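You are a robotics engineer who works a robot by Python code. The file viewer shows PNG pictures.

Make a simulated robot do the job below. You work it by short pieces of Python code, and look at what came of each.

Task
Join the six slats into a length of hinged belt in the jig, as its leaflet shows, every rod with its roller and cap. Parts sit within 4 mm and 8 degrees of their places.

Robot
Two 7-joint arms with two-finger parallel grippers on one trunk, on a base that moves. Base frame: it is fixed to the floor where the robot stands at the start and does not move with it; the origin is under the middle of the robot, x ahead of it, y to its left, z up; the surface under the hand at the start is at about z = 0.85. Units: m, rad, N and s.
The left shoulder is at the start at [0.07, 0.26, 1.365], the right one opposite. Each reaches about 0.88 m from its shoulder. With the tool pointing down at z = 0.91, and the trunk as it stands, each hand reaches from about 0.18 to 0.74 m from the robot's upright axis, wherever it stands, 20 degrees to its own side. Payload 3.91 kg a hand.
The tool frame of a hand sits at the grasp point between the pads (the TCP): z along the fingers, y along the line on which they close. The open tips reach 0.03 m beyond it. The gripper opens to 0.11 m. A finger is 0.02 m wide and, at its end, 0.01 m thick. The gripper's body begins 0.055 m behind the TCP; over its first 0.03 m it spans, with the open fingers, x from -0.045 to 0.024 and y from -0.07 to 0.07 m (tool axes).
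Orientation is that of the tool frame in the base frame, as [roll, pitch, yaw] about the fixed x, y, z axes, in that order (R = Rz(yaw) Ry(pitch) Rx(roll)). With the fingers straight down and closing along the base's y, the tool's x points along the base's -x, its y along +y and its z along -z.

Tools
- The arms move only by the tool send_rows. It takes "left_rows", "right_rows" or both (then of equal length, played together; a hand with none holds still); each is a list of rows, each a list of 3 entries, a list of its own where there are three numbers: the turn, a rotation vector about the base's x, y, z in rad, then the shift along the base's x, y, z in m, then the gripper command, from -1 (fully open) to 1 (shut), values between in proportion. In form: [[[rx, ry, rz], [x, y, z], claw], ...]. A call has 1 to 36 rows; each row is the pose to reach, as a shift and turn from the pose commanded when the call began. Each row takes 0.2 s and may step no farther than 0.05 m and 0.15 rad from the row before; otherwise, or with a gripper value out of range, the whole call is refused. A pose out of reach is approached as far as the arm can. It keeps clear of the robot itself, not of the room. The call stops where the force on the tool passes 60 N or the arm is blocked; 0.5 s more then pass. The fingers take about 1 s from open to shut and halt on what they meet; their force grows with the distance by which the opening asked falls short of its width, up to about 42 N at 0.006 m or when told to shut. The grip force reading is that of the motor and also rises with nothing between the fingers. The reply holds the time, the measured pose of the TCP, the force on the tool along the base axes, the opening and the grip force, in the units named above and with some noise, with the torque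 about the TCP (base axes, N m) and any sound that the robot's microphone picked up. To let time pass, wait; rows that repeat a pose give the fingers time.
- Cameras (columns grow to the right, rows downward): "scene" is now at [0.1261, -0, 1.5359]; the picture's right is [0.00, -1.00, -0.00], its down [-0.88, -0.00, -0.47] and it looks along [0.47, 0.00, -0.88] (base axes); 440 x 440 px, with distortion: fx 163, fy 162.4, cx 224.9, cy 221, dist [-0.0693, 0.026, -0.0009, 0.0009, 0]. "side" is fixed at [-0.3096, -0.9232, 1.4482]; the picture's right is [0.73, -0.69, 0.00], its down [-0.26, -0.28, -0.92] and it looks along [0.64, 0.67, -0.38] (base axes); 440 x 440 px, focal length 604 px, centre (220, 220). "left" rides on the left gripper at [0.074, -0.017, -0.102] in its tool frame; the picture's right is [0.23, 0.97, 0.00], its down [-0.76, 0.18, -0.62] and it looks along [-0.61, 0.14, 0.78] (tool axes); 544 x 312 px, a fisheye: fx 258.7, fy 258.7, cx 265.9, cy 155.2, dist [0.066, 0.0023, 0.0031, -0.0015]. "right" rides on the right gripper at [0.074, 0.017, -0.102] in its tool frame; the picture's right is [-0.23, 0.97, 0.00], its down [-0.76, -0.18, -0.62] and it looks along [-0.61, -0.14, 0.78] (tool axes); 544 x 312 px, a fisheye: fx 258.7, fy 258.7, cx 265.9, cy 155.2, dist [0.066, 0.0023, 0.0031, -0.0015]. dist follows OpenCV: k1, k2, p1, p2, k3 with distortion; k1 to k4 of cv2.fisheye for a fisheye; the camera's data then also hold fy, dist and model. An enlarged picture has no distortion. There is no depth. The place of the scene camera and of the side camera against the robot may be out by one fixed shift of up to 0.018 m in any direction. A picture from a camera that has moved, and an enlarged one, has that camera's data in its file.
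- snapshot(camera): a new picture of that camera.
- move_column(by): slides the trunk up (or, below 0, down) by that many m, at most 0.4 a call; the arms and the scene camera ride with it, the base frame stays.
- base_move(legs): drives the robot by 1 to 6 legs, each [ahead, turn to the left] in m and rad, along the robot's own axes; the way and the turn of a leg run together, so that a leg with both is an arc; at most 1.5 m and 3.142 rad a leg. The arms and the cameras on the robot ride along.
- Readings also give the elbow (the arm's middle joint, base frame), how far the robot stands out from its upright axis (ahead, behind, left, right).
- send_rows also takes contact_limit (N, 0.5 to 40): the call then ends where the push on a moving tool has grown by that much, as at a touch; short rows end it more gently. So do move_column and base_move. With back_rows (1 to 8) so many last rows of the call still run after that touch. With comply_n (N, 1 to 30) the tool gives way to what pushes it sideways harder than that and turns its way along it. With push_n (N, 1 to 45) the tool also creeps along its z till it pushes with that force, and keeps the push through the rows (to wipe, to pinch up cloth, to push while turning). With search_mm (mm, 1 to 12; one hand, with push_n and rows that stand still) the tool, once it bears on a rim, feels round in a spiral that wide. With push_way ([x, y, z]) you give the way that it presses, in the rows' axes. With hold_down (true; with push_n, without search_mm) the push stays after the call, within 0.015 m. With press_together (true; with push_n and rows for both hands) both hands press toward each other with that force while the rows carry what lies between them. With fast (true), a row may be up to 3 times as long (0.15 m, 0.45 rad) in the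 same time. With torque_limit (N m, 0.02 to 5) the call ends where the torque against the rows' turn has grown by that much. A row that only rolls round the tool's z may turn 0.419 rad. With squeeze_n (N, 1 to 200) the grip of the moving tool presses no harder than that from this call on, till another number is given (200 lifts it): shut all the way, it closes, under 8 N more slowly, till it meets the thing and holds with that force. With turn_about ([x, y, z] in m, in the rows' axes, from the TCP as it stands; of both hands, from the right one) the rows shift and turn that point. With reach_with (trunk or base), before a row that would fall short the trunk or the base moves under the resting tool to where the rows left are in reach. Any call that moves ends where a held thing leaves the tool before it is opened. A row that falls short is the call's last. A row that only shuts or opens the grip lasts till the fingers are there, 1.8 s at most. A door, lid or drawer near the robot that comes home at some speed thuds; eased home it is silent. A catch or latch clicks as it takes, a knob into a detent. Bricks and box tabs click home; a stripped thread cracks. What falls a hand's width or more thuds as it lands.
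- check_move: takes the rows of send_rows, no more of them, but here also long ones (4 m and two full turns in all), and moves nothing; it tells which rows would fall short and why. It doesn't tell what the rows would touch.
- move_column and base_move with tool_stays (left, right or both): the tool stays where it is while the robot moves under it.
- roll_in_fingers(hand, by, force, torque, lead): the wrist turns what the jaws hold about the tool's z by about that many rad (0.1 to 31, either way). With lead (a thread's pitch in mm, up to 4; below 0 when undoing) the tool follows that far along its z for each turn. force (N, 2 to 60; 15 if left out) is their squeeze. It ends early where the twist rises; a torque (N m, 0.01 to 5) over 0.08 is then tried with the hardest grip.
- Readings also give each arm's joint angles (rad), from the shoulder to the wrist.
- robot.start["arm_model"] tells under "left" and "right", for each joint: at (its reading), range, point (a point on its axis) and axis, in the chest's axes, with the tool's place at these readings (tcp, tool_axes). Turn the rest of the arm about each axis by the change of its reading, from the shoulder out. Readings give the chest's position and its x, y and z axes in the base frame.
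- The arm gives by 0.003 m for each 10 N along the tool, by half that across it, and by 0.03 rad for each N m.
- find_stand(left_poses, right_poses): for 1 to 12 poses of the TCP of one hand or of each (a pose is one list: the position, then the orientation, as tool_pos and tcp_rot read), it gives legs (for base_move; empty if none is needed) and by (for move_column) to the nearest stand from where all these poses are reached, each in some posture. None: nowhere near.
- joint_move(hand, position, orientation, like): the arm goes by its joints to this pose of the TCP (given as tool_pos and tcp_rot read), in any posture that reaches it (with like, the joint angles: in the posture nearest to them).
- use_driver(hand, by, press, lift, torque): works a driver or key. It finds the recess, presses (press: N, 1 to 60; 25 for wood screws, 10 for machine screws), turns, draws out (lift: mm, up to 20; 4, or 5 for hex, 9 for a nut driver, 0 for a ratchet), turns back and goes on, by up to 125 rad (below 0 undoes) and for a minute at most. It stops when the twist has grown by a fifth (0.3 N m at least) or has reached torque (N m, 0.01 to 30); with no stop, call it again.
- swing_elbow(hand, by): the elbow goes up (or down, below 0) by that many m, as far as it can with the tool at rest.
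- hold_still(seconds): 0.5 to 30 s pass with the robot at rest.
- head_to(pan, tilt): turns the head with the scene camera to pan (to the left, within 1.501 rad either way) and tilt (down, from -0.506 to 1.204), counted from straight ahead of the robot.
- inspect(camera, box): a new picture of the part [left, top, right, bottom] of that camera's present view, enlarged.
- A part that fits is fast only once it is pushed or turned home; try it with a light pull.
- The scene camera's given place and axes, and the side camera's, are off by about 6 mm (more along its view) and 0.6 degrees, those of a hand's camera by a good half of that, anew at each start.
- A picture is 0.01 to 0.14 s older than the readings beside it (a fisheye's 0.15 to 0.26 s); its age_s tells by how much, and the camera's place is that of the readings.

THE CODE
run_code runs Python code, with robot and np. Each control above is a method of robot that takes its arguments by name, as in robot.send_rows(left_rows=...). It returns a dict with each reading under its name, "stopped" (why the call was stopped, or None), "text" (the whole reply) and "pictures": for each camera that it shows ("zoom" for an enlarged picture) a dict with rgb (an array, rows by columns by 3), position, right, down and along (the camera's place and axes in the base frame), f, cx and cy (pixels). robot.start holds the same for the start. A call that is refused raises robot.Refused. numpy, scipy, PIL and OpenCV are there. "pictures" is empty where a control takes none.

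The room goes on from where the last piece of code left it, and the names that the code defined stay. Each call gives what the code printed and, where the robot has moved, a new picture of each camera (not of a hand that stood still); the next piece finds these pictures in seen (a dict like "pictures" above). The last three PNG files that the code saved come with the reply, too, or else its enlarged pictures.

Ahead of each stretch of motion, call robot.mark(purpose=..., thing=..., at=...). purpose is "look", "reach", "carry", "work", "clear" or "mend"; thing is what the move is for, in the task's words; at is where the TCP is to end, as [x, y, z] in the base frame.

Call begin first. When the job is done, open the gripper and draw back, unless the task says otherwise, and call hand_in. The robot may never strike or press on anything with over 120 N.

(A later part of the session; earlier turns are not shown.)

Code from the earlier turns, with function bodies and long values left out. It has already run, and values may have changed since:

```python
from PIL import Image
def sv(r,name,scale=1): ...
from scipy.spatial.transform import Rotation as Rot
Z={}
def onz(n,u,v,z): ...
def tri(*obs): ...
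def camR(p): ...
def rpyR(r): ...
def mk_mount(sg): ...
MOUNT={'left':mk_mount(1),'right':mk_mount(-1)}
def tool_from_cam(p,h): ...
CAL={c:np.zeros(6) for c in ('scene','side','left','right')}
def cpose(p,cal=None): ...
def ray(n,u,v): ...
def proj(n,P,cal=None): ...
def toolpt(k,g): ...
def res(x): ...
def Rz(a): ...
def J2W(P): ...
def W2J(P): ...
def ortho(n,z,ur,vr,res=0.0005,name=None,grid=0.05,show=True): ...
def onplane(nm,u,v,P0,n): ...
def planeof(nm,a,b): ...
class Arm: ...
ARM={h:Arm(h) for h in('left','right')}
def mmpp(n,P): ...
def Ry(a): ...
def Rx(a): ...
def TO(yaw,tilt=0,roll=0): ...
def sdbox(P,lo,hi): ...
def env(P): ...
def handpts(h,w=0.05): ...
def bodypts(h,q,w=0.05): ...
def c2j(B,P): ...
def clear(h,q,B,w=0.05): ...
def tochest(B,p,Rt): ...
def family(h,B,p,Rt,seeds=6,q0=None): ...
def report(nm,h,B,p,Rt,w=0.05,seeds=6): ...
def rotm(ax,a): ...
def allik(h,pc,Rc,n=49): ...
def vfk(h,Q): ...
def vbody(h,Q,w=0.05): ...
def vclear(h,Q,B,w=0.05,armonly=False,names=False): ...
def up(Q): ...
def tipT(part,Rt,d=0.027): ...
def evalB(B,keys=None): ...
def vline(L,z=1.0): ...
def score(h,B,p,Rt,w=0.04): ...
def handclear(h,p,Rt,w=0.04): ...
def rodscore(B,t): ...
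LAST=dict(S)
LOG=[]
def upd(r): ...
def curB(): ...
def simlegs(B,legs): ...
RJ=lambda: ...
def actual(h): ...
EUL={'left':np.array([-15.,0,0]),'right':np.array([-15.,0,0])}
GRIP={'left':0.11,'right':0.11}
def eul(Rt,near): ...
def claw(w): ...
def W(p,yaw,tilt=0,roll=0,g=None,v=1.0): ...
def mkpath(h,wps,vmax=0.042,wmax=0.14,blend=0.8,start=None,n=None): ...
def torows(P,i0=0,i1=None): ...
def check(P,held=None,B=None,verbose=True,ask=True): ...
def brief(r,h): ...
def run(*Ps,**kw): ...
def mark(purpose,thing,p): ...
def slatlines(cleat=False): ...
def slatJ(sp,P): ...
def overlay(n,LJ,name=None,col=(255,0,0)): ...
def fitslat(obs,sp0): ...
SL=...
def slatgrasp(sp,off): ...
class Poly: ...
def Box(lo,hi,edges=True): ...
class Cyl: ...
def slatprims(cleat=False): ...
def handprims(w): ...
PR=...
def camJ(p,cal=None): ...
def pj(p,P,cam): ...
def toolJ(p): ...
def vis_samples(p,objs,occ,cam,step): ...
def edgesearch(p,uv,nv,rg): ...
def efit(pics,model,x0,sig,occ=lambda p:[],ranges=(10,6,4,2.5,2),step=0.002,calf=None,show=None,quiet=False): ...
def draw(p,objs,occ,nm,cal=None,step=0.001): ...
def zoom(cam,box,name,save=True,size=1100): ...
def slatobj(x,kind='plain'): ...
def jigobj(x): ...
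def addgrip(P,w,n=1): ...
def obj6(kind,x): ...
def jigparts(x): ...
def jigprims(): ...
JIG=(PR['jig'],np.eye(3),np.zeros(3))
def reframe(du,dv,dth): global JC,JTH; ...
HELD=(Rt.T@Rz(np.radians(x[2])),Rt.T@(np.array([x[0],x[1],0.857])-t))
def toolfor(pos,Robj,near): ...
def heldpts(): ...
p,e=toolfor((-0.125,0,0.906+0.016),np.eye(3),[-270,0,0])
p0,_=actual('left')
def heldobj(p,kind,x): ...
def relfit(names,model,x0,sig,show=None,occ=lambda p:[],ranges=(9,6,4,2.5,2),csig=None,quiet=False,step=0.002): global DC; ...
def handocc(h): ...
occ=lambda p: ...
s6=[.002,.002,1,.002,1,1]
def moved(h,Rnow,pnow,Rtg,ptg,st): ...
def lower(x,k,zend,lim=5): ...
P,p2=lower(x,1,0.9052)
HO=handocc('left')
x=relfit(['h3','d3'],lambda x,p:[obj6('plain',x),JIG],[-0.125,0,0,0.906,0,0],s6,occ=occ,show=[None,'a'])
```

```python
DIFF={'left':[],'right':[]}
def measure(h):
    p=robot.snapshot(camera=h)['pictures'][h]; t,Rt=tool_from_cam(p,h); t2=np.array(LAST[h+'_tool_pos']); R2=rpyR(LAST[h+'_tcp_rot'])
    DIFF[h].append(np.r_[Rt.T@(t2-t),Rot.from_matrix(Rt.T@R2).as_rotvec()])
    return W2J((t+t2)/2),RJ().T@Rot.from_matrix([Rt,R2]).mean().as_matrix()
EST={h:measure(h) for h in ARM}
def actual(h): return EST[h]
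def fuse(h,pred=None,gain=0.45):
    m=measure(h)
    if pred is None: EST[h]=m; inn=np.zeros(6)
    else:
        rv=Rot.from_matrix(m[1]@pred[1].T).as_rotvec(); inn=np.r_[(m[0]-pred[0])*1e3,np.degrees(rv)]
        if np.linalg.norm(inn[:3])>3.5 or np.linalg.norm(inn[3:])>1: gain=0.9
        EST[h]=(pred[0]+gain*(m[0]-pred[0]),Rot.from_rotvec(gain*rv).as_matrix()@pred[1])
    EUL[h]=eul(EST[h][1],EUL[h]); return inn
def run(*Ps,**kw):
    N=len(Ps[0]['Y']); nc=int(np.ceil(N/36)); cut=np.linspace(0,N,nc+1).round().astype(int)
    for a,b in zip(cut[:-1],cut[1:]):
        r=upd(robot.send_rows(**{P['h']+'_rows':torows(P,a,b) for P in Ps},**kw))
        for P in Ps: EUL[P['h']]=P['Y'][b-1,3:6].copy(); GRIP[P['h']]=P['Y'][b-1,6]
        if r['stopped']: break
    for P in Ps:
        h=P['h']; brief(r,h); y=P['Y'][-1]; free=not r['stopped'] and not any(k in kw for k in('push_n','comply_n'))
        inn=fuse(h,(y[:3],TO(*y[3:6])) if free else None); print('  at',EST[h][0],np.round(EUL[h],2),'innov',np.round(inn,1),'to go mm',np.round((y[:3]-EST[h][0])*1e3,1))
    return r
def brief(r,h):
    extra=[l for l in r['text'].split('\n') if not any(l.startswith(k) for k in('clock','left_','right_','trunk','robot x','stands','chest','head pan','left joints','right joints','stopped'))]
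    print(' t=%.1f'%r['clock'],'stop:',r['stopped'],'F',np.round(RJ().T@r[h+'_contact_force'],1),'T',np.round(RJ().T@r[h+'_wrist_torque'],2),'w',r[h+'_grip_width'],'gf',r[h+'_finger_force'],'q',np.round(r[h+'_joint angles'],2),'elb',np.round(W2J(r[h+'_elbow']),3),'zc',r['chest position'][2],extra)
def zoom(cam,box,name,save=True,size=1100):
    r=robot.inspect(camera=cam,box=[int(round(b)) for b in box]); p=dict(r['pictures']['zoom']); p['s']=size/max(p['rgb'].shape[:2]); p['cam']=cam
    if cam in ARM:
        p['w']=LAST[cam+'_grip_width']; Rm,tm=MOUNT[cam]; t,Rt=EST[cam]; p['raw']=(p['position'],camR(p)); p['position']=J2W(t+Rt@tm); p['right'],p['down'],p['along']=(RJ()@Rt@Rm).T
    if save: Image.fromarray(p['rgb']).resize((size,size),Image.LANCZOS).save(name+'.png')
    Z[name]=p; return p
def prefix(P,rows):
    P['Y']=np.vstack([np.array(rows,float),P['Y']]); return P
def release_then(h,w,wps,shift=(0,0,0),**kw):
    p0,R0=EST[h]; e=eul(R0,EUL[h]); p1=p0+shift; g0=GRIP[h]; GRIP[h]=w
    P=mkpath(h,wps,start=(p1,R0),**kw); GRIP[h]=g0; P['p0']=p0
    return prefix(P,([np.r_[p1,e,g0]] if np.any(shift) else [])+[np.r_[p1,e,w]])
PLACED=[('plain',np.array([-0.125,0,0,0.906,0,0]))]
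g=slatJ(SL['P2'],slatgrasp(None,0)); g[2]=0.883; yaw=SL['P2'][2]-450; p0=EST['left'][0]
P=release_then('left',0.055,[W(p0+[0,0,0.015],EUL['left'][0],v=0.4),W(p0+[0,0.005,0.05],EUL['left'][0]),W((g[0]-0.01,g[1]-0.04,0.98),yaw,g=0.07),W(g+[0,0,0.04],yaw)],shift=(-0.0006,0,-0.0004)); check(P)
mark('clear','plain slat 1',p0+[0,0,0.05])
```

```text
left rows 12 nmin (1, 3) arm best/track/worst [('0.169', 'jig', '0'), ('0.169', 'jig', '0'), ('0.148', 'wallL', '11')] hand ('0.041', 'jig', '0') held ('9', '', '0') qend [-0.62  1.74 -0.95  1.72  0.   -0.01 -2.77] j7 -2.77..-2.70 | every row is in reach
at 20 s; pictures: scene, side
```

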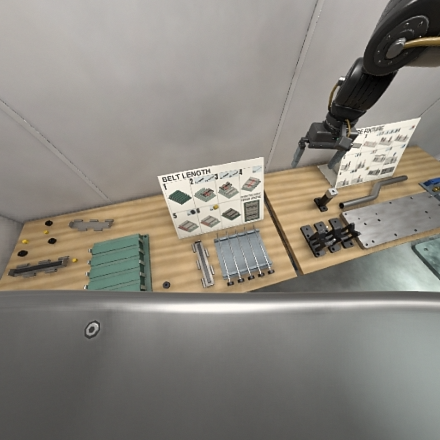

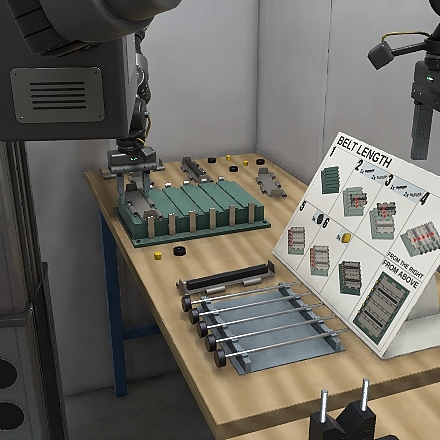

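```python
def letgo(h,w,thing,d=(0,0,0.045),shift=(0,0,0),v=0.5):
    p0=EST[h][0]; P=release_then(h,w,[W(p0+shift+np.array(d),*EUL[h],v=v)],shift=shift,blend=0.5); mark('clear',thing,p0+shift+np.array(d)); return run(P)
letgo('left',0.055,'plain slat 1',shift=np.array((-0.0006,0,-0.0004)))
P=mkpath('left',[W((g[0]-0.01,g[1]-0.04,0.98),yaw,g=0.07),W(g+[0,0,0.04],yaw)]); mark('reach','plain slat 3',g+[0,0,0.04]); run(P)
zoom('left',[130,0,410,230],'h1',False)
x=efit(['h1'],lambda x,p:[slatobj(x)],np.r_[SL['P2'],0.857],[.003,.003,1,.002],show=['a'],ranges=(14,10,6,4,2.5,2))
zoom('side',[112,170,192,250],'d3',False)
relfit(['d3'],lambda x,p:[obj6('plain',x),JIG],[-0.125,0,0,0.906,0,0],s6,show=['b'])
```

```text
t=22.2 stop: None F [-0.5 -0.5  0.1] T [0.02 0.02 0.02] w 0.0545 gf 0.1 q [ 0.96  1.62 -2.27  2.47 -0.4  -0.83 -2.62] elb [-0.111  0.248  1.381] zc 1.4031 []
  at [-0.1308  0.0367  0.9756] [-270.64   -0.1     0.2 ] innov [-1.2 -2.  -1.2 -0.1  0.  -0. ] to go mm [0.5 0.9 0.5]
 t=24.4 stop: None F [ 0.2  0.6 -1. ] T [-0.    0.01 -0.02] w 0.0697 gf 0.1 q [ 0.87  1.72 -2.12  1.72 -0.33 -0.05 -2.93] elb [-0.133  0.251  1.413] zc 1.4054 []
  at [-0.0574  0.2581  0.9227] [-269.31   -0.1     0.08] innov [-1.  -2.2 -0.7  0.2  0.2 -0.2] to go mm [0.4 1.  0.3]
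fit [ -0.0498   0.2641 181.01     0.8524] sd [0.     0.0001 0.0482 0.0003] n 530 rms 0.45
rel [-0.1245 -0.0005 -0.1176  0.9066 -0.7227  0.2005] dcam {'side': [-0.6, 1.1, -1.4, 0.7, 0.5, 0.6]}
at 24 s; pictures: scene, left, side, a.png, b.png
```

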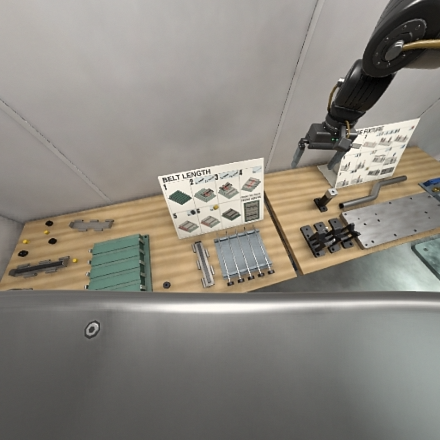

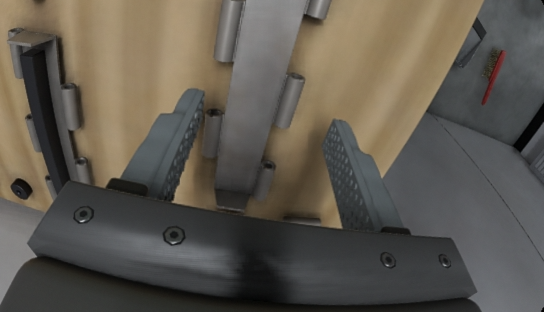

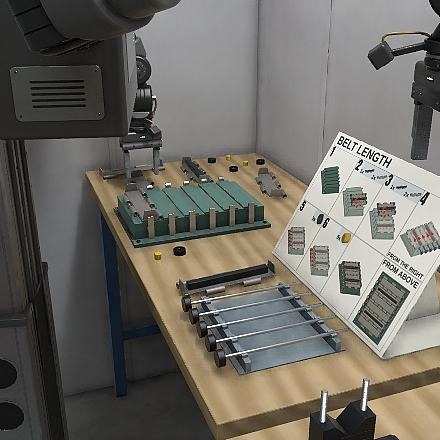

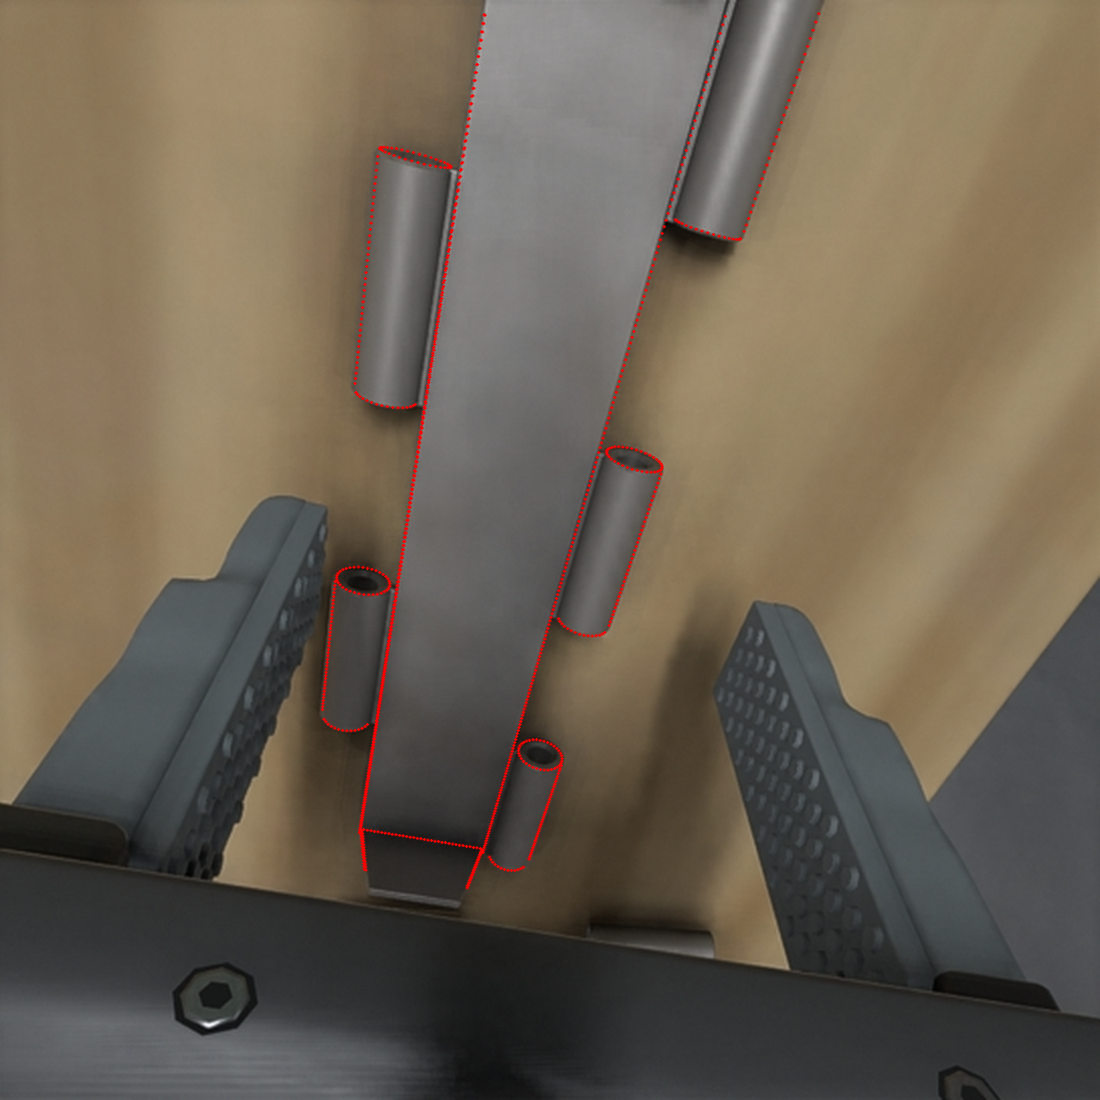

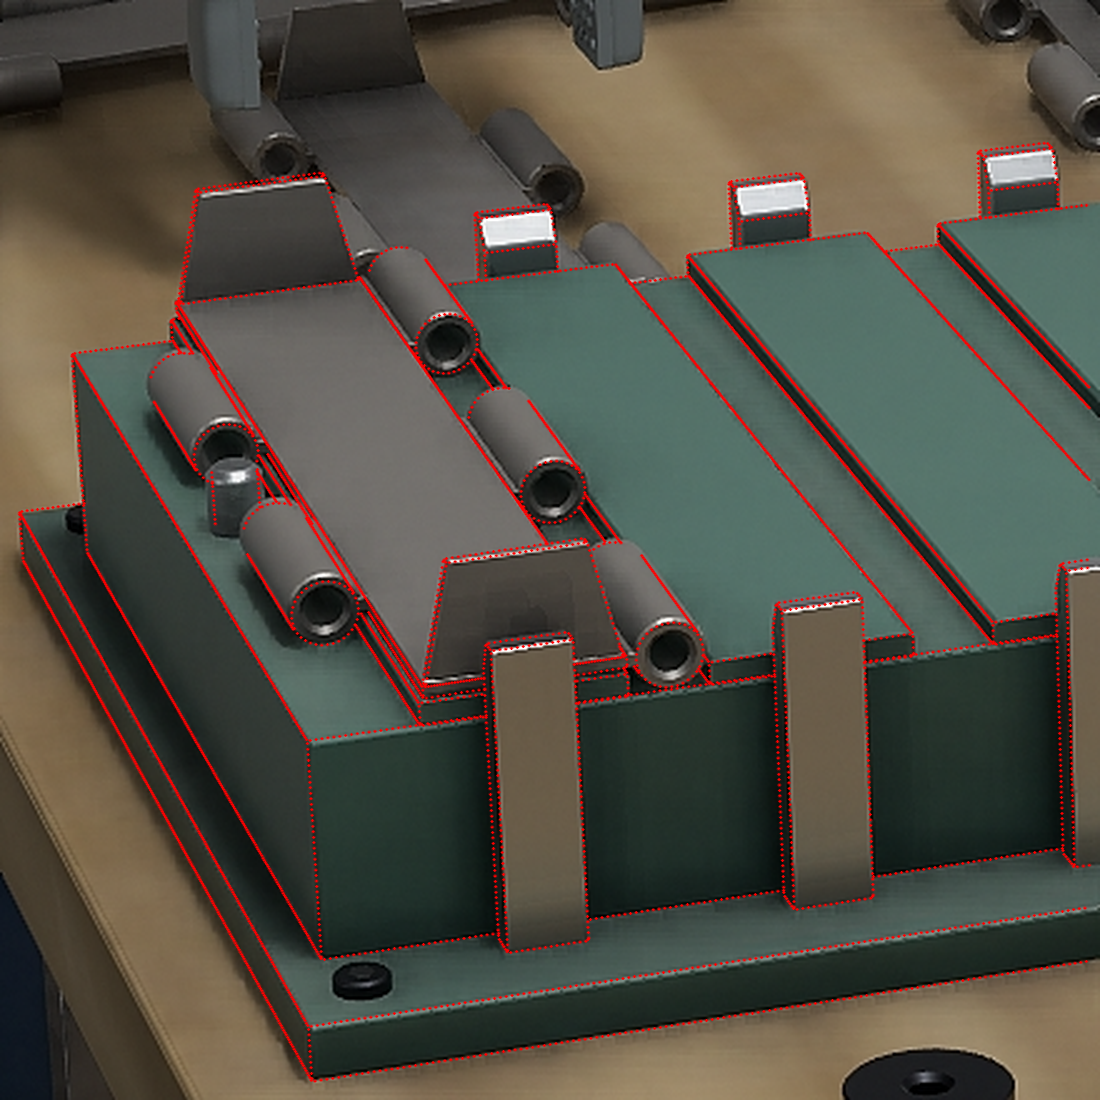

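```python
efit(['h1'],lambda x,p:[obj6('plain',x)],np.r_[x,0,0],[.003,.003,1,.003,2,2])
CAL['side']=CAL['side']+np.array([-0.6,1.05,-1.4,0.65,0.55,0.55])*1e-3
zoom('side',[110,140,180,210],'d4',False)
t,Rt=EST['left']; w=0.0697
fing=[Box((-0.01,sg*(w/2+0.0055)-0.0045,0.0),(0.01,sg*(w/2+0.0055)+0.0045,0.03)) for sg in(1,-1)]
xx=efit(['d4'],lambda x,p:[slatobj(x)],np.r_[SL['P2'],0.856],[.003,.003,1,.0001],occ=lambda p:[JIG,obj6('plain',PLACED[0][1]),handocc('left')])
draw('d4',[(fing,Rt,t),slatobj(xx)],[JIG],'a')
zoom('left',[0,0,250,250],'h1w',False)
efit(['h1w'],lambda x,p:[slatobj(x,'cleat')],np.r_[SL['C1'],0.856],[.003,.003,1,.003],show=['b'],ranges=(14,10,6,4,2.5,2))
print(np.array(DIFF['left'])*1e3)
```

```text
fit [ -0.0498   0.2641 181.0279   0.8524   0.2552   0.4538] sd [0.     0.0001 0.0467 0.0003 0.5219 0.2094] n 532 rms 0.39
fit [ -0.0492   0.2581 181.6237   0.856 ] sd [0.0002 0.0005 0.1292 0.0001] n 341 rms 0.49
fit [ 0.117   0.3387 -2.3903  0.8602] sd [0.0004 0.0002 0.0818 0.0004] n 589 rms 0.37
[[-1.8    -0.3872 -0.2734 -1.2227  0.2262 -0.071 ]
 [ 0.3628 -0.513   0.6908 -2.1207  2.0235 -1.0485]
 [ 1.5788 -0.0534  0.2226 -0.9578 -0.1863 -1.0627]]
at 24 s; pictures: a.png, b.png
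```

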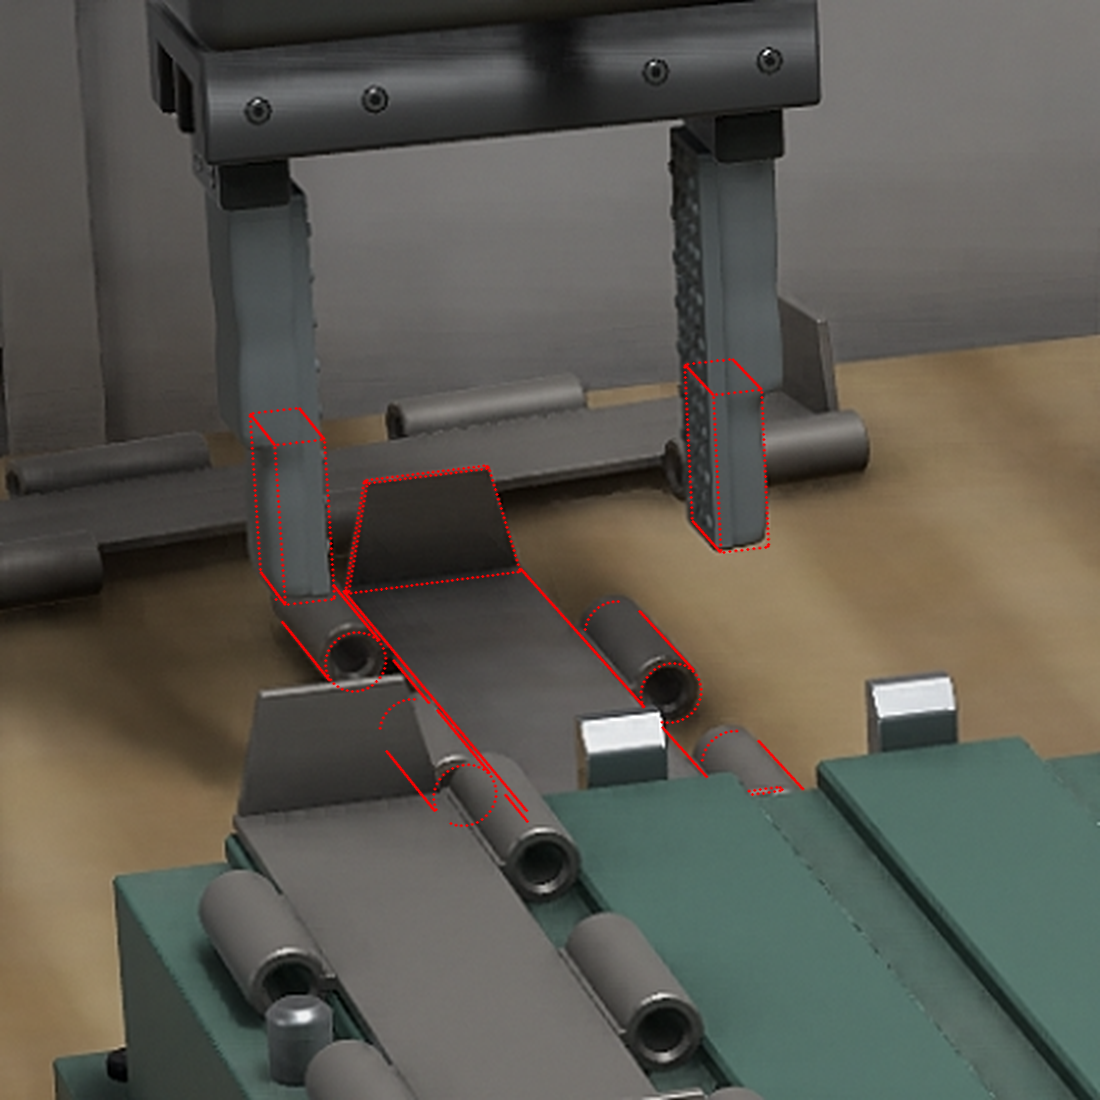

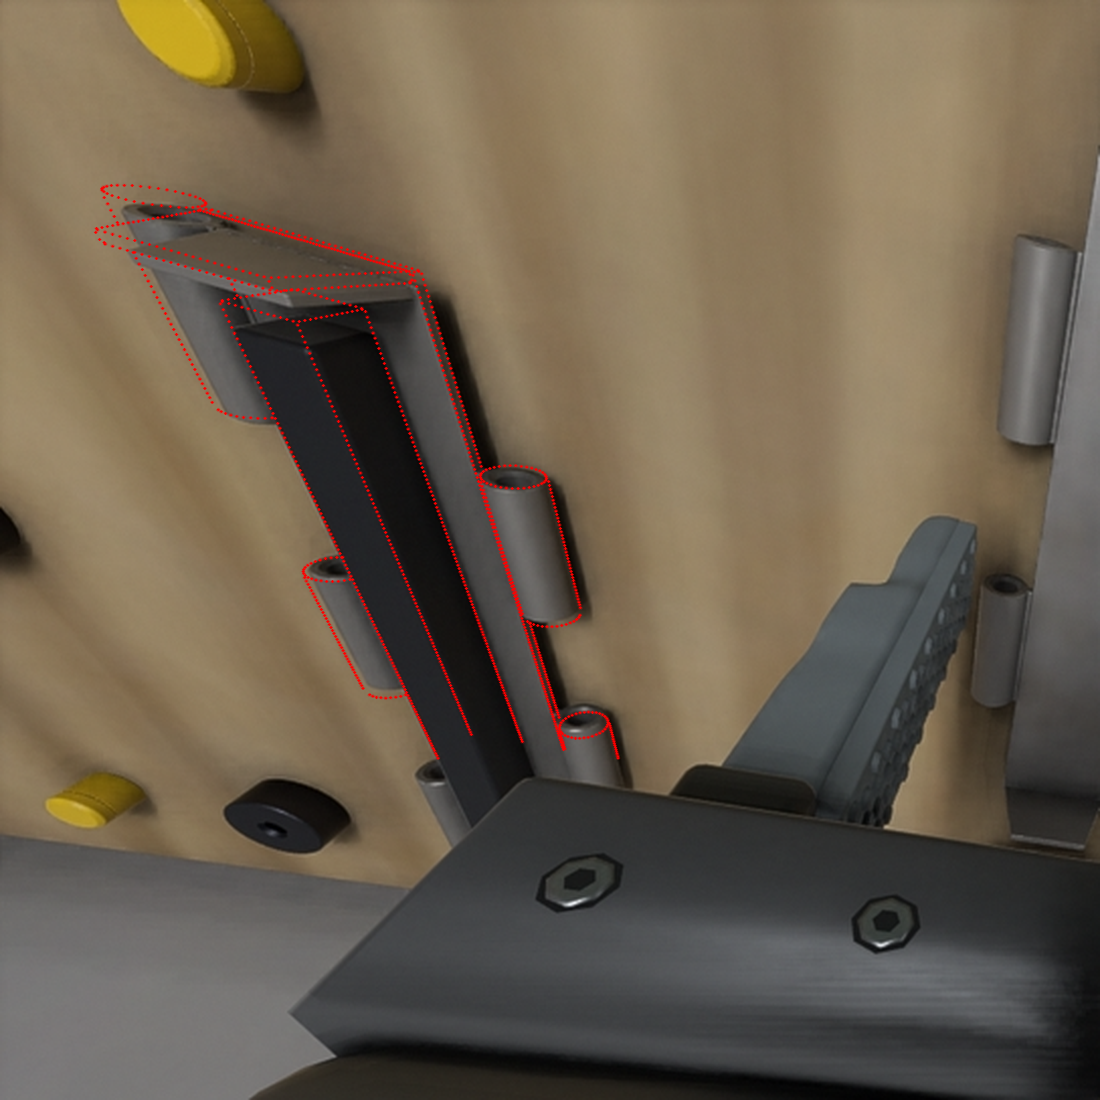

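```python
def slatparts(x):
    # u,v,yaw,z, knuckle half length, pitch2, pitch3, kx, plate half w, plate end
    Rr=Rz(np.radians(x[2])); t=np.array([x[0],x[1],x[3]]); O=[]
    def add(pr,d): O.append((pr,Rr,t+Rr@np.array(d,float)))
    for sx in(1,-1): add([HB[sx]],(sx*x[8],0,0))
    for sy in(1,-1): add([WG[sy]],(0,sy*x[9],0))
    for xx,ys in((0.025,(-0.0803,0,0.0803)),(-0.025,(-0.04,0.04))):
        for y in ys:
            for e in(1,-1): add([KH[e]],(xx+np.sign(xx)*x[7],y+np.sign(y)*(x[6] if xx>0 else x[5])+e*x[4],0))
    return O
HB={}
for sx in(1,-1):
    b=Box((min(0,sx*0.0175),-0.098,-0.001),(max(0,sx*0.0175),0.098,0.001)); b.E=[e for e in b.E if abs(e[0][0])>0.01 and abs(e[1][0])>0.01 and e[0][2]>0 and e[1][2]>0]; HB[sx]=b
WG={sy:Poly([(sx*w,sy*y,z) for sx in(1,-1) for y in(0.098,0.1) for w,z in((0.017,0.001),(0.012,0.0215))]) for sy in(1,-1)}
KH={e:Cyl((0,e*0.00975,0),1,0.006,0.00975,rings=[(e*0.00975,0.0058)]) for e in(1,-1)}
sg=[.003,.003,1,.00001]+[.001]*6
for n,x0 in(('h1',[-0.0498,0.262,181,0.855]),('h1',[-0.0498,0.264,181,0.8524]),('h2',[0.2852,-0.129,155.34,0.856]),('h2',[0.2852,-0.129,155.34,0.8585]),('lP2',[-0.049,0.260,180.8,0.856]),('dP3',list(SL['P3'])+[0.856])):
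    print(n,end=' '); xx=efit([n],lambda x,p:slatparts(x),np.r_[x0,np.zeros(6)],sg,quiet=True,ranges=(10,6,4,2.5,2) if n[0]!='d' else (16,10,6,4,3,2),show=['a' if n=='dP3' else None]); print(xx[:4],np.round(xx[4:]*1e3,2))
```

```text
h1 [ -0.0496   0.2628 181.1141   0.855 ] [-0.31 -0.68 -1.72 -0.4  -0.5  -1.14]
h1 [ -0.0497   0.264  181.1125   0.8524] [-0.   -0.07 -0.52 -0.11 -0.23 -0.39]
h2 [  0.2853  -0.1299 155.7923   0.856 ] [ 0.33  0.52 -0.02  0.16 -0.02 -0.45]
h2 [  0.2854  -0.129  155.8106   0.8585] [-0.1  -0.36 -0.   -0.19 -0.38 -2.1 ]
lP2 [ -0.05     0.2598 180.9549   0.856 ] [ 0.24  0.09  0.08 -0.19 -0.01 -0.05]
dP3 [  0.2908   0.1509 -14.0495   0.856 ] [ 0.51  0.03  0.26  0.56  1.18 -0.07]
at 24 s; pictures: a.png
```

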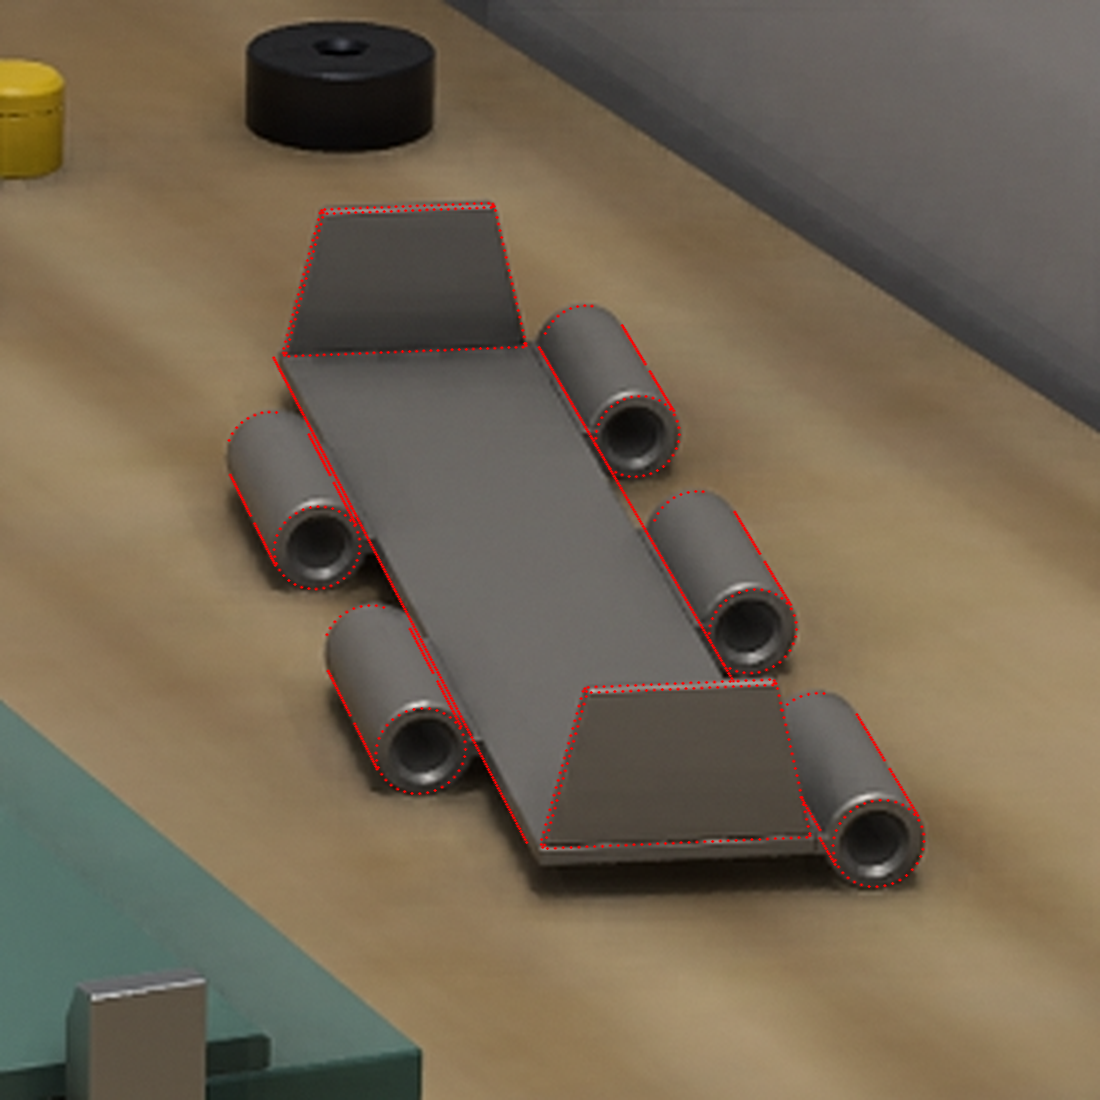

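```python
zoom('left',[130,0,410,230],'h1b',False)
print(Z['h1']['age_s'],Z['h1b']['age_s'],np.abs(Z['h1']['rgb'].astype(int)-Z['h1b']['rgb']).mean(),Z['h1']['raw'][0],Z['h1b']['raw'][0])
efit(['h1b'],lambda x,p:[slatobj(x)],np.r_[SL['P2'],0.857],[.003,.003,1,.003],ranges=(14,10,6,4,2.5,2))
for L in LOG[-3:]: print(L['text'])
```

```text
0.233 0.233 8.974189239114764 [0.6348 0.3468 1.0243] [0.6348 0.3468 1.0243]
fit [ -0.0498   0.2641 181.0122   0.8523] sd [0.     0.0001 0.0489 0.0003] n 530 rms 0.43
clock: 20.2
left_tool_pos: [0.4958, 0.2481, 0.9317]
left_tcp_rot: [3.137, 0.002, -1.981]
left_contact_force: [1.1, -1.1, -2.8]
left_wrist_torque: [0.12, -0.04, 0.02]
left_grip_width: 0.0491
left_finger_force: 42.3
left_joint angles: [0.899, 1.491, -2.363, 2.344, -0.162, -0.817, -2.71]
left_elbow: [0.6222, 0.4098, 1.3537]
right_tool_pos: [0.3911, -0.5818, 1.2239]
right_tcp_rot: [3.141, 0.0, 2.476]
right_contact_force: [0.2, 0.4, -0.2]
right_wrist_torque: [0.04, 0.01, 0.01]
right_grip_width: 0.1099
right_finger_force: 0.1
right_joint angles: [1.922, 0.656, -1.833, 1.782, -1.471, 0.26, 2.674]
right_elbow: [0.1566, -0.6277, 1.5073]
left joints allow a turn about the tool's z of: [0.175, -5.585]
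trunk travel left (down, up): [-0.914, 0.026]
robot x, y, heading: [0.1523, -0.0283, -0.665]
stands out: [0.577, 0.284, 0.708, 0.542]
chest position: [0.1533, -0.0322, 1.4031]
chest axes: [[0.7874, -0.6165, -0.0002], [0.6165, 0.7874, -0.0002], [0.0003, 0.0, 1.0]]
head pan, tilt: [0.002, 1.079]
stopped in row 6 (left hand): the force on the tool changed by as much as was asked; the commanded pose now lies on the row's line, as far along as the tool got
clock: 22.2
left_tool_pos: [0.493, 0.2459, 0.9746]
left_tcp_rot: [3.137, 0.0, -1.981]
left_contact_force: [-0.7, -0.3, 0.1]
left_wrist_torque: [0.03, 0.01, 0.02]
left_grip_width: 0.0545
left_finger_force: 0.1
left_joint angles: [0.963, 1.623, -2.272, 2.473, -0.398, -0.831, -2.621]
left_elbow: [0.5947, 0.4338, 1.3814]
right_tool_pos: [0.3912, -0.5819, 1.2238]
right_tcp_rot: [3.141, -0.002, 2.476]
right_contact_force: [0.1, 0.2, -0.4]
right_wrist_torque: [0.04, -0.04, -0.02]
right_grip_width: 0.1099
right_finger_force: 0.0
right_joint angles: [1.922, 0.656, -1.833, 1.784, -1.471, 0.26, 2.674]
right_elbow: [0.1566, -0.6277, 1.5073]
left joints allow a turn about the tool's z of: [0.349, -5.585]
trunk travel left (down, up): [-0.914, 0.026]
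robot x, y, heading: [0.1523, -0.0283, -0.665]
stands out: [0.577, 0.284, 0.711, 0.542]
chest position: [0.1535, -0.0323, 1.4031]
chest axes: [[0.7874, -0.6164, -0.0004], [0.6164, 0.7874, -0.0002], [0.0004, -0.0001, 1.0]]
head pan, tilt: [0.002, 1.079]
clock: 24.4
left_tool_pos: [0.6463, 0.4208, 0.9222]
left_tcp_rot: [3.138, 0.004, -1.96]
left_contact_force: [0.4, 0.5, -1.0]
left_wrist_torque: [0.0, 0.01, -0.02]
left_grip_width: 0.0697
left_finger_force: 0.1
left_joint angles: [0.874, 1.716, -2.124, 1.716, -0.33, -0.047, -2.932]
left_elbow: [0.5752, 0.4449, 1.4134]
right_tool_pos: [0.3909, -0.5817, 1.2239]
right_tcp_rot: [3.141, 0.0, 2.476]
right_contact_force: [-0.1, 1.0, 0.6]
right_wrist_torque: [-0.02, -0.02, -0.01]
right_grip_width: 0.1099
right_finger_force: 0.0
right_joint angles: [1.916, 0.658, -1.833, 1.784, -1.468, 0.257, 2.676]
right_elbow: [0.1546, -0.6291, 1.5049]
left joints allow a turn about the tool's z of: [0.0, -6.283]
trunk travel left (down, up): [-0.913, 0.027]
robot x, y, heading: [0.1523, -0.0283, -0.665]
stands out: [0.577, 0.284, 0.712, 0.542]
chest position: [0.1528, -0.0317, 1.4054]
chest axes: [[0.7874, -0.6164, -0.0001], [0.6164, 0.7874, -0.0002], [0.0002, 0.0001, 1.0]]
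head pan, tilt: [0.002, 1.079]
at 24 s; pictures: 112_zoom.png
```

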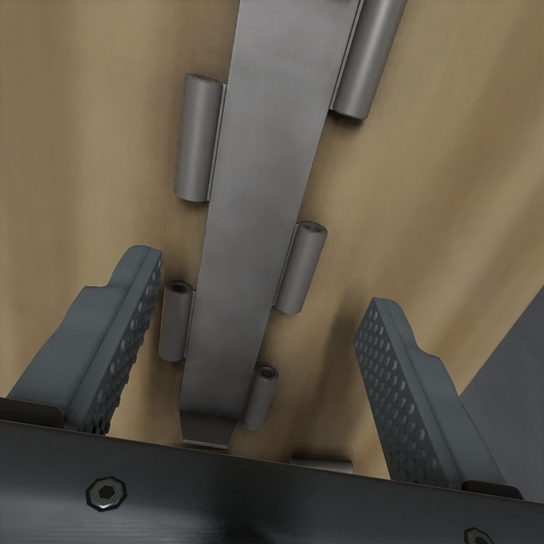

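```python
def measure(h): return W2J(LAST[h+'_tool_pos']),RJ().T@rpyR(LAST[h+'_tcp_rot'])
def fuse(h,pred=None):
    m=measure(h); EST[h]=m; EUL[h]=eul(m[1],EUL[h])
    return np.zeros(6) if pred is None else np.r_[(m[0]-pred[0])*1e3,np.degrees(Rot.from_matrix(m[1]@pred[1].T).as_rotvec())]
print(measure('left')[0])
r=upd(robot.hold_still(seconds=0.5)); [fuse(h) for h in ARM]; print(EST['left'][0],EUL['left'])
zoom('left',[130,0,410,230],'h1b',False); print(W2J(Z['h1b']['raw'][0])-W2J(Z['h1b']['position']))
x=efit(['h1b'],lambda x,p:[slatobj(x)],np.r_[SL['P2'],0.857],[.003,.003,1,.003],ranges=(14,10,6,4,2.5,2),show=['a'])
```

```text
[-0.0579  0.2561  0.9222]
[-0.0578  0.2561  0.9225] [-269.4197   -0.2865    0.1485]
[-0.0002  0.0014  0.0002]
fit [ -0.0492   0.2596 180.8946   0.8566] sd [0.     0.0001 0.0479 0.0003] n 514 rms 0.41
at 25 s; pictures: scene, side, a.png
```

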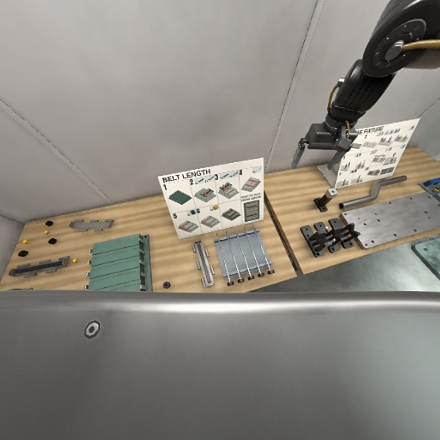

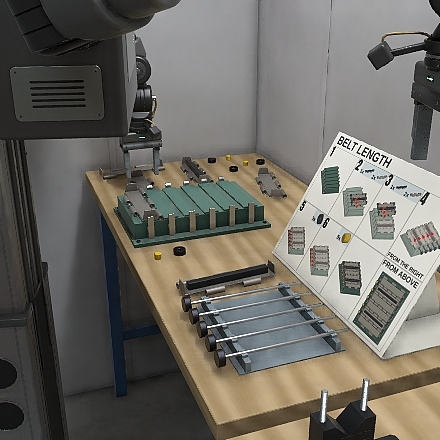

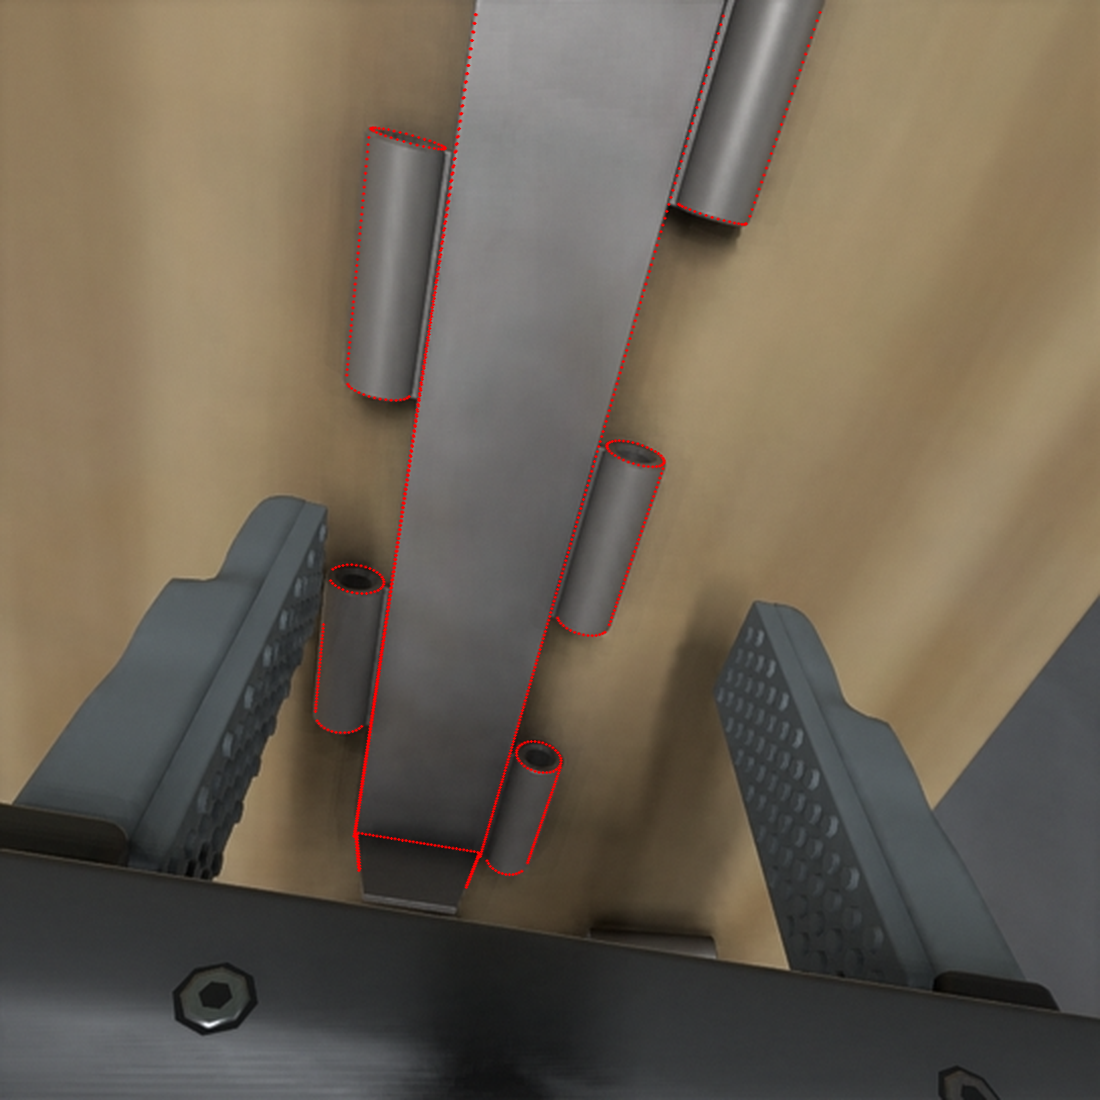

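```python
def still(P,n=2):
    P['Y']=np.vstack([P['Y']]+[P['Y'][-1]]*n); return P
def slatprims(cleat=False):
    L=[Box((-0.0175,-0.1,-0.001),(0.0175,0.1,0.001))]
    for y0,y1 in((-0.1,-0.098),(0.098,0.1)): L.append(Poly([(sx*w,y,z) for sx in(1,-1) for y in(y0,y1) for w,z in((0.017,0.001),(0.012,0.0216))]))
    for x,ys in((0.025,(-0.0802,0,0.0802)),(-0.025,(-0.04,0.04))):
        for y in ys:
            L.append(Cyl((x,y,0),1,0.006,0.0196,rings=[(-0.0196,0.0058),(0.0196,0.0058)])); L.append(Box((min(x*0.7,x),y-0.0195,-0.001),(max(x*0.7,x),y+0.0195,0.001),False))
    if cleat: L.append(Box((-0.006,-0.09,0.001),(0.006,0.09,0.015)))
    return L
PR['plain']=slatprims(); PR['cleat']=slatprims(True)
def gripslat(nm,gx,off,z,yawoff,thing,wopen=0.062,kind='plain'):
    global HELD
    g=slatJ(SL[nm],np.array([gx,off,0.027])); g[2]=z; yaw=SL[nm][2]+yawoff
    P=mkpath('left',[W(g+[0,0,0.02],yaw,g=wopen,v=0.5),W(g,yaw,v=0.3)],blend=0.6); addgrip(P,0.0)
    mark('reach',thing,g); run(P)
    zoom('left',[130,0,410,230],'h2',False)
    x=efit(['h2'],lambda x,p:[slatobj(x,kind)],np.r_[SL[nm],0.8566],[.003,.003,1,.002],show=['a'])
    t,Rt=EST['left']; HELD=(Rt.T@Rz(np.radians(x[2])),Rt.T@(np.array([x[0],x[1],0.8566])-t)); print('held',HELD[1]); return x
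SL['P2']=x[:3].copy()
x=gripslat('P2',0.00675,0,0.8833,-450,'plain slat 3')
p,e=toolfor((-0.025,0,0.9065+0.016),np.eye(3),[-90,0,0]); print(p,e)
p0=EST['left'][0]; y0=EUL['left'][0]
P=mkpath('left',[W(p0+[0,0,0.03],y0,v=0.5),W(p0+[0.005,-0.005,0.10],y0+3),W((0.01,0.12,0.99),-180),W(p+[0.005,0.01,0.035],*e),W(p,*e,v=0.4)]); still(P); check(P,heldpts())
```

```text
t=27.3 stop: None F [-0.8 -1.   1.2] T [0.21 0.05 0.  ] w 0.0487 gf 41.4 q [ 0.81  1.59 -2.22  1.59 -0.16 -0.   -2.87] elb [-0.102  0.245  1.379] zc 1.4053 []
  at [-0.0564  0.2629  0.8837] [-268.79    0.4    -0.38] innov [-0.5  3.4  0.4 -0.4 -0.4  0.3] to go mm [ 0.5 -3.4 -0.4]
fit [ -0.0492   0.2608 181.0484   0.8568] sd [0.0001 0.0001 0.0628 0.0002] n 326 rms 0.36
held [ 0.0021 -0.007   0.0272]
[-0.0178 -0.0022  0.9496] [-89.8379   0.4011  -0.3777]
left rows 32 nmin (10, 24) arm best/track/worst [('0.175', 'wallL', '0'), ('0.173', 'wallL', '0'), ('0.142', 'wallL', '0')] hand ('0.055', 'table', '0') held ('0.012', 'jig', '29') qend [-0.16  1.16 -0.36  2.3  -1.46 -0.65  1.  ] j7 -2.91..1.04 | every row is in reach
at 27 s; pictures: scene, left, side, a.png
```

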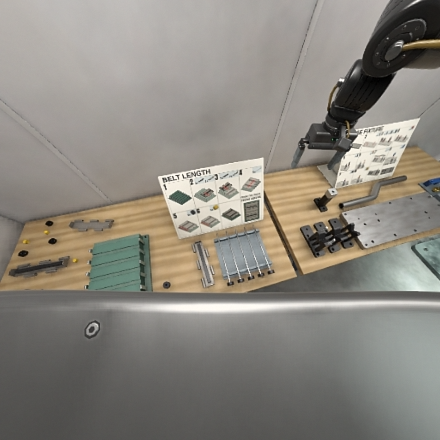

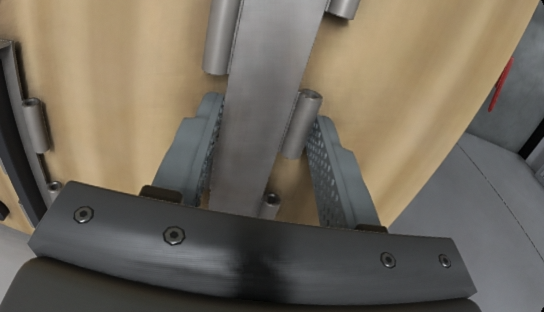

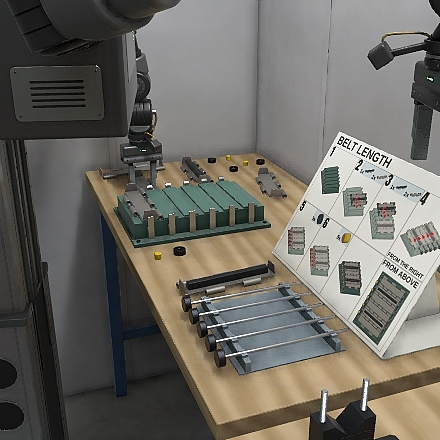

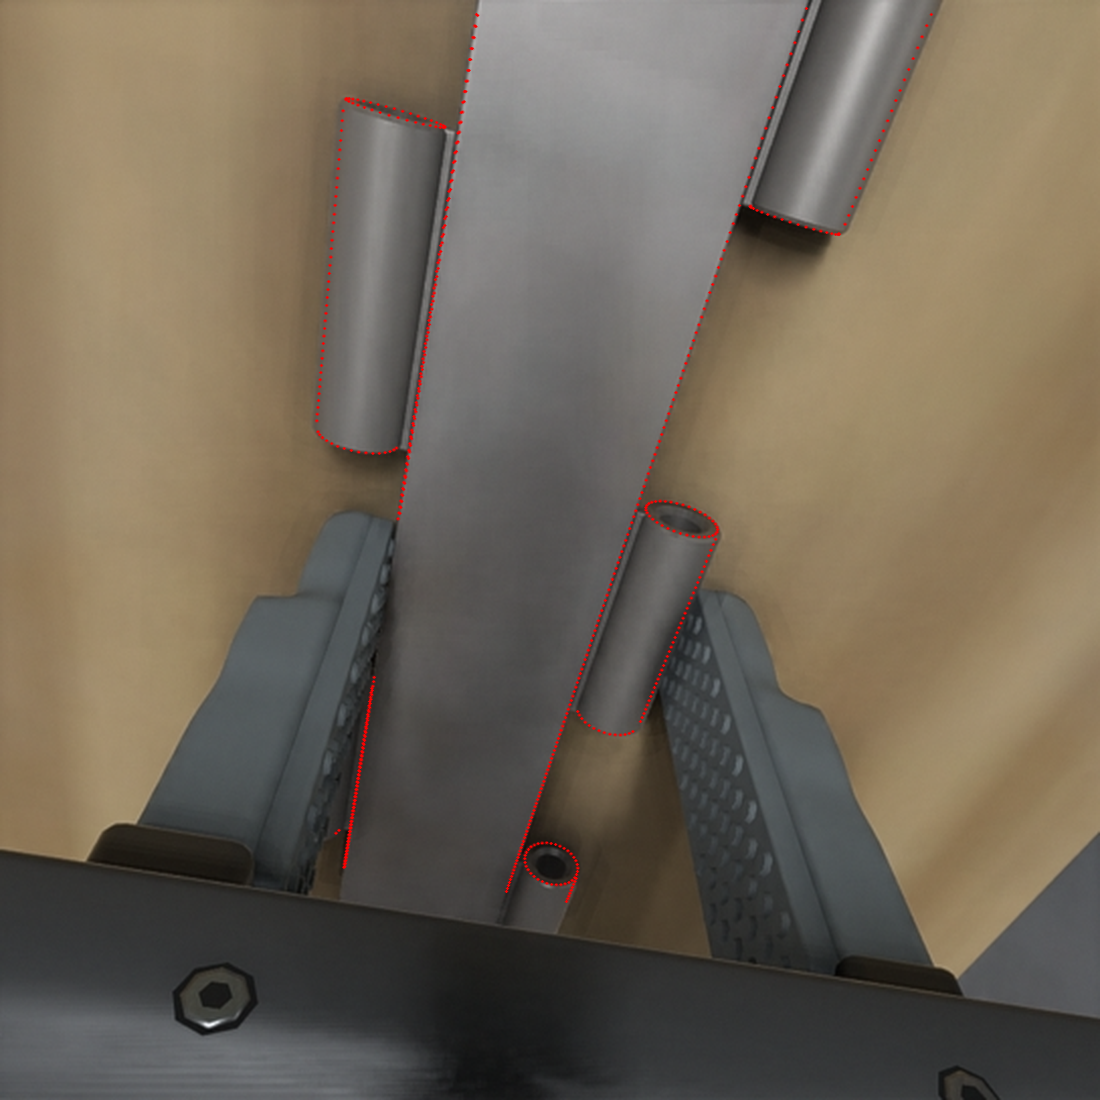

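```python
def placedobjs(): return [obj6(k,x) for k,x in PLACED]
def hovercheck(kind,k,z,box=(100,0,440,230),show=('a','b')):
    global HO
    uk=(k-3.5)*0.05; HO=handocc('left'); zoom('left',box,'h3',False)
    c=proj(dict(seen['side'],cam='side'),J2W([uk,0,0.91])); zoom('side',[c[0]-42,c[1]-42,c[0]+42,c[1]+42],'d3',False)
    t,Rt=EST['left']; Ro=Rt@HELD[0]; po=t+Rt@HELD[1]; e=Rot.from_matrix(Ro).as_euler('ZYX',degrees=True); x0=np.r_[po[:2],e[0],po[2],e[1:]]; print('pred',x0)
    oc=lambda p:placedobjs()+([HO] if p['cam']!='left' else [])
    relfit(['h3'],lambda x,p:[obj6(kind,x),JIG],x0,s6,occ=oc)
    return relfit(['h3','d3'],lambda x,p:[obj6(kind,x),JIG],x0,s6,occ=oc,show=list(show))
mark('carry','plain slat 3',p); run(P)
x=hovercheck('plain',3,0.9225)
```

```text
t=33.9 stop: None F [-0.7  0.5 -3.2] T [ 0.    0.   -0.03] w 0.0487 gf 41.8 q [ 0.9   1.37 -1.77  2.31 -0.94 -0.64  1.  ] elb [-0.027  0.212  1.331] zc 1.4025 []
  at [-0.0169 -0.0021  0.9493] [-90.14   0.11  -0.26] innov [ 0.9  0.2 -0.3 -0.3 -0.1 -0.3] to go mm [-0.9 -0.2  0.3]
pred [-0.024   0.0001 -0.3036  0.9222 -0.1154 -0.2862]
rel [-0.0243 -0.0007 -0.4385  0.9245 -0.2118  0.3824] dcam {'left': [-0.2, 0.7, 0.1, -3.6, -1.5, 2.7]}
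rel [-0.024  -0.0009 -0.2096  0.9232 -0.9705 -0.27  ] dcam {'left': [-0.4, 0.2, 0.2, -5.7, -0.3, 1.0], 'side': [0.1, 0.4, 1.1, 0.3, -0.1, 0.3]}
at 34 s; pictures: scene, left, side, a.png, b.png
```

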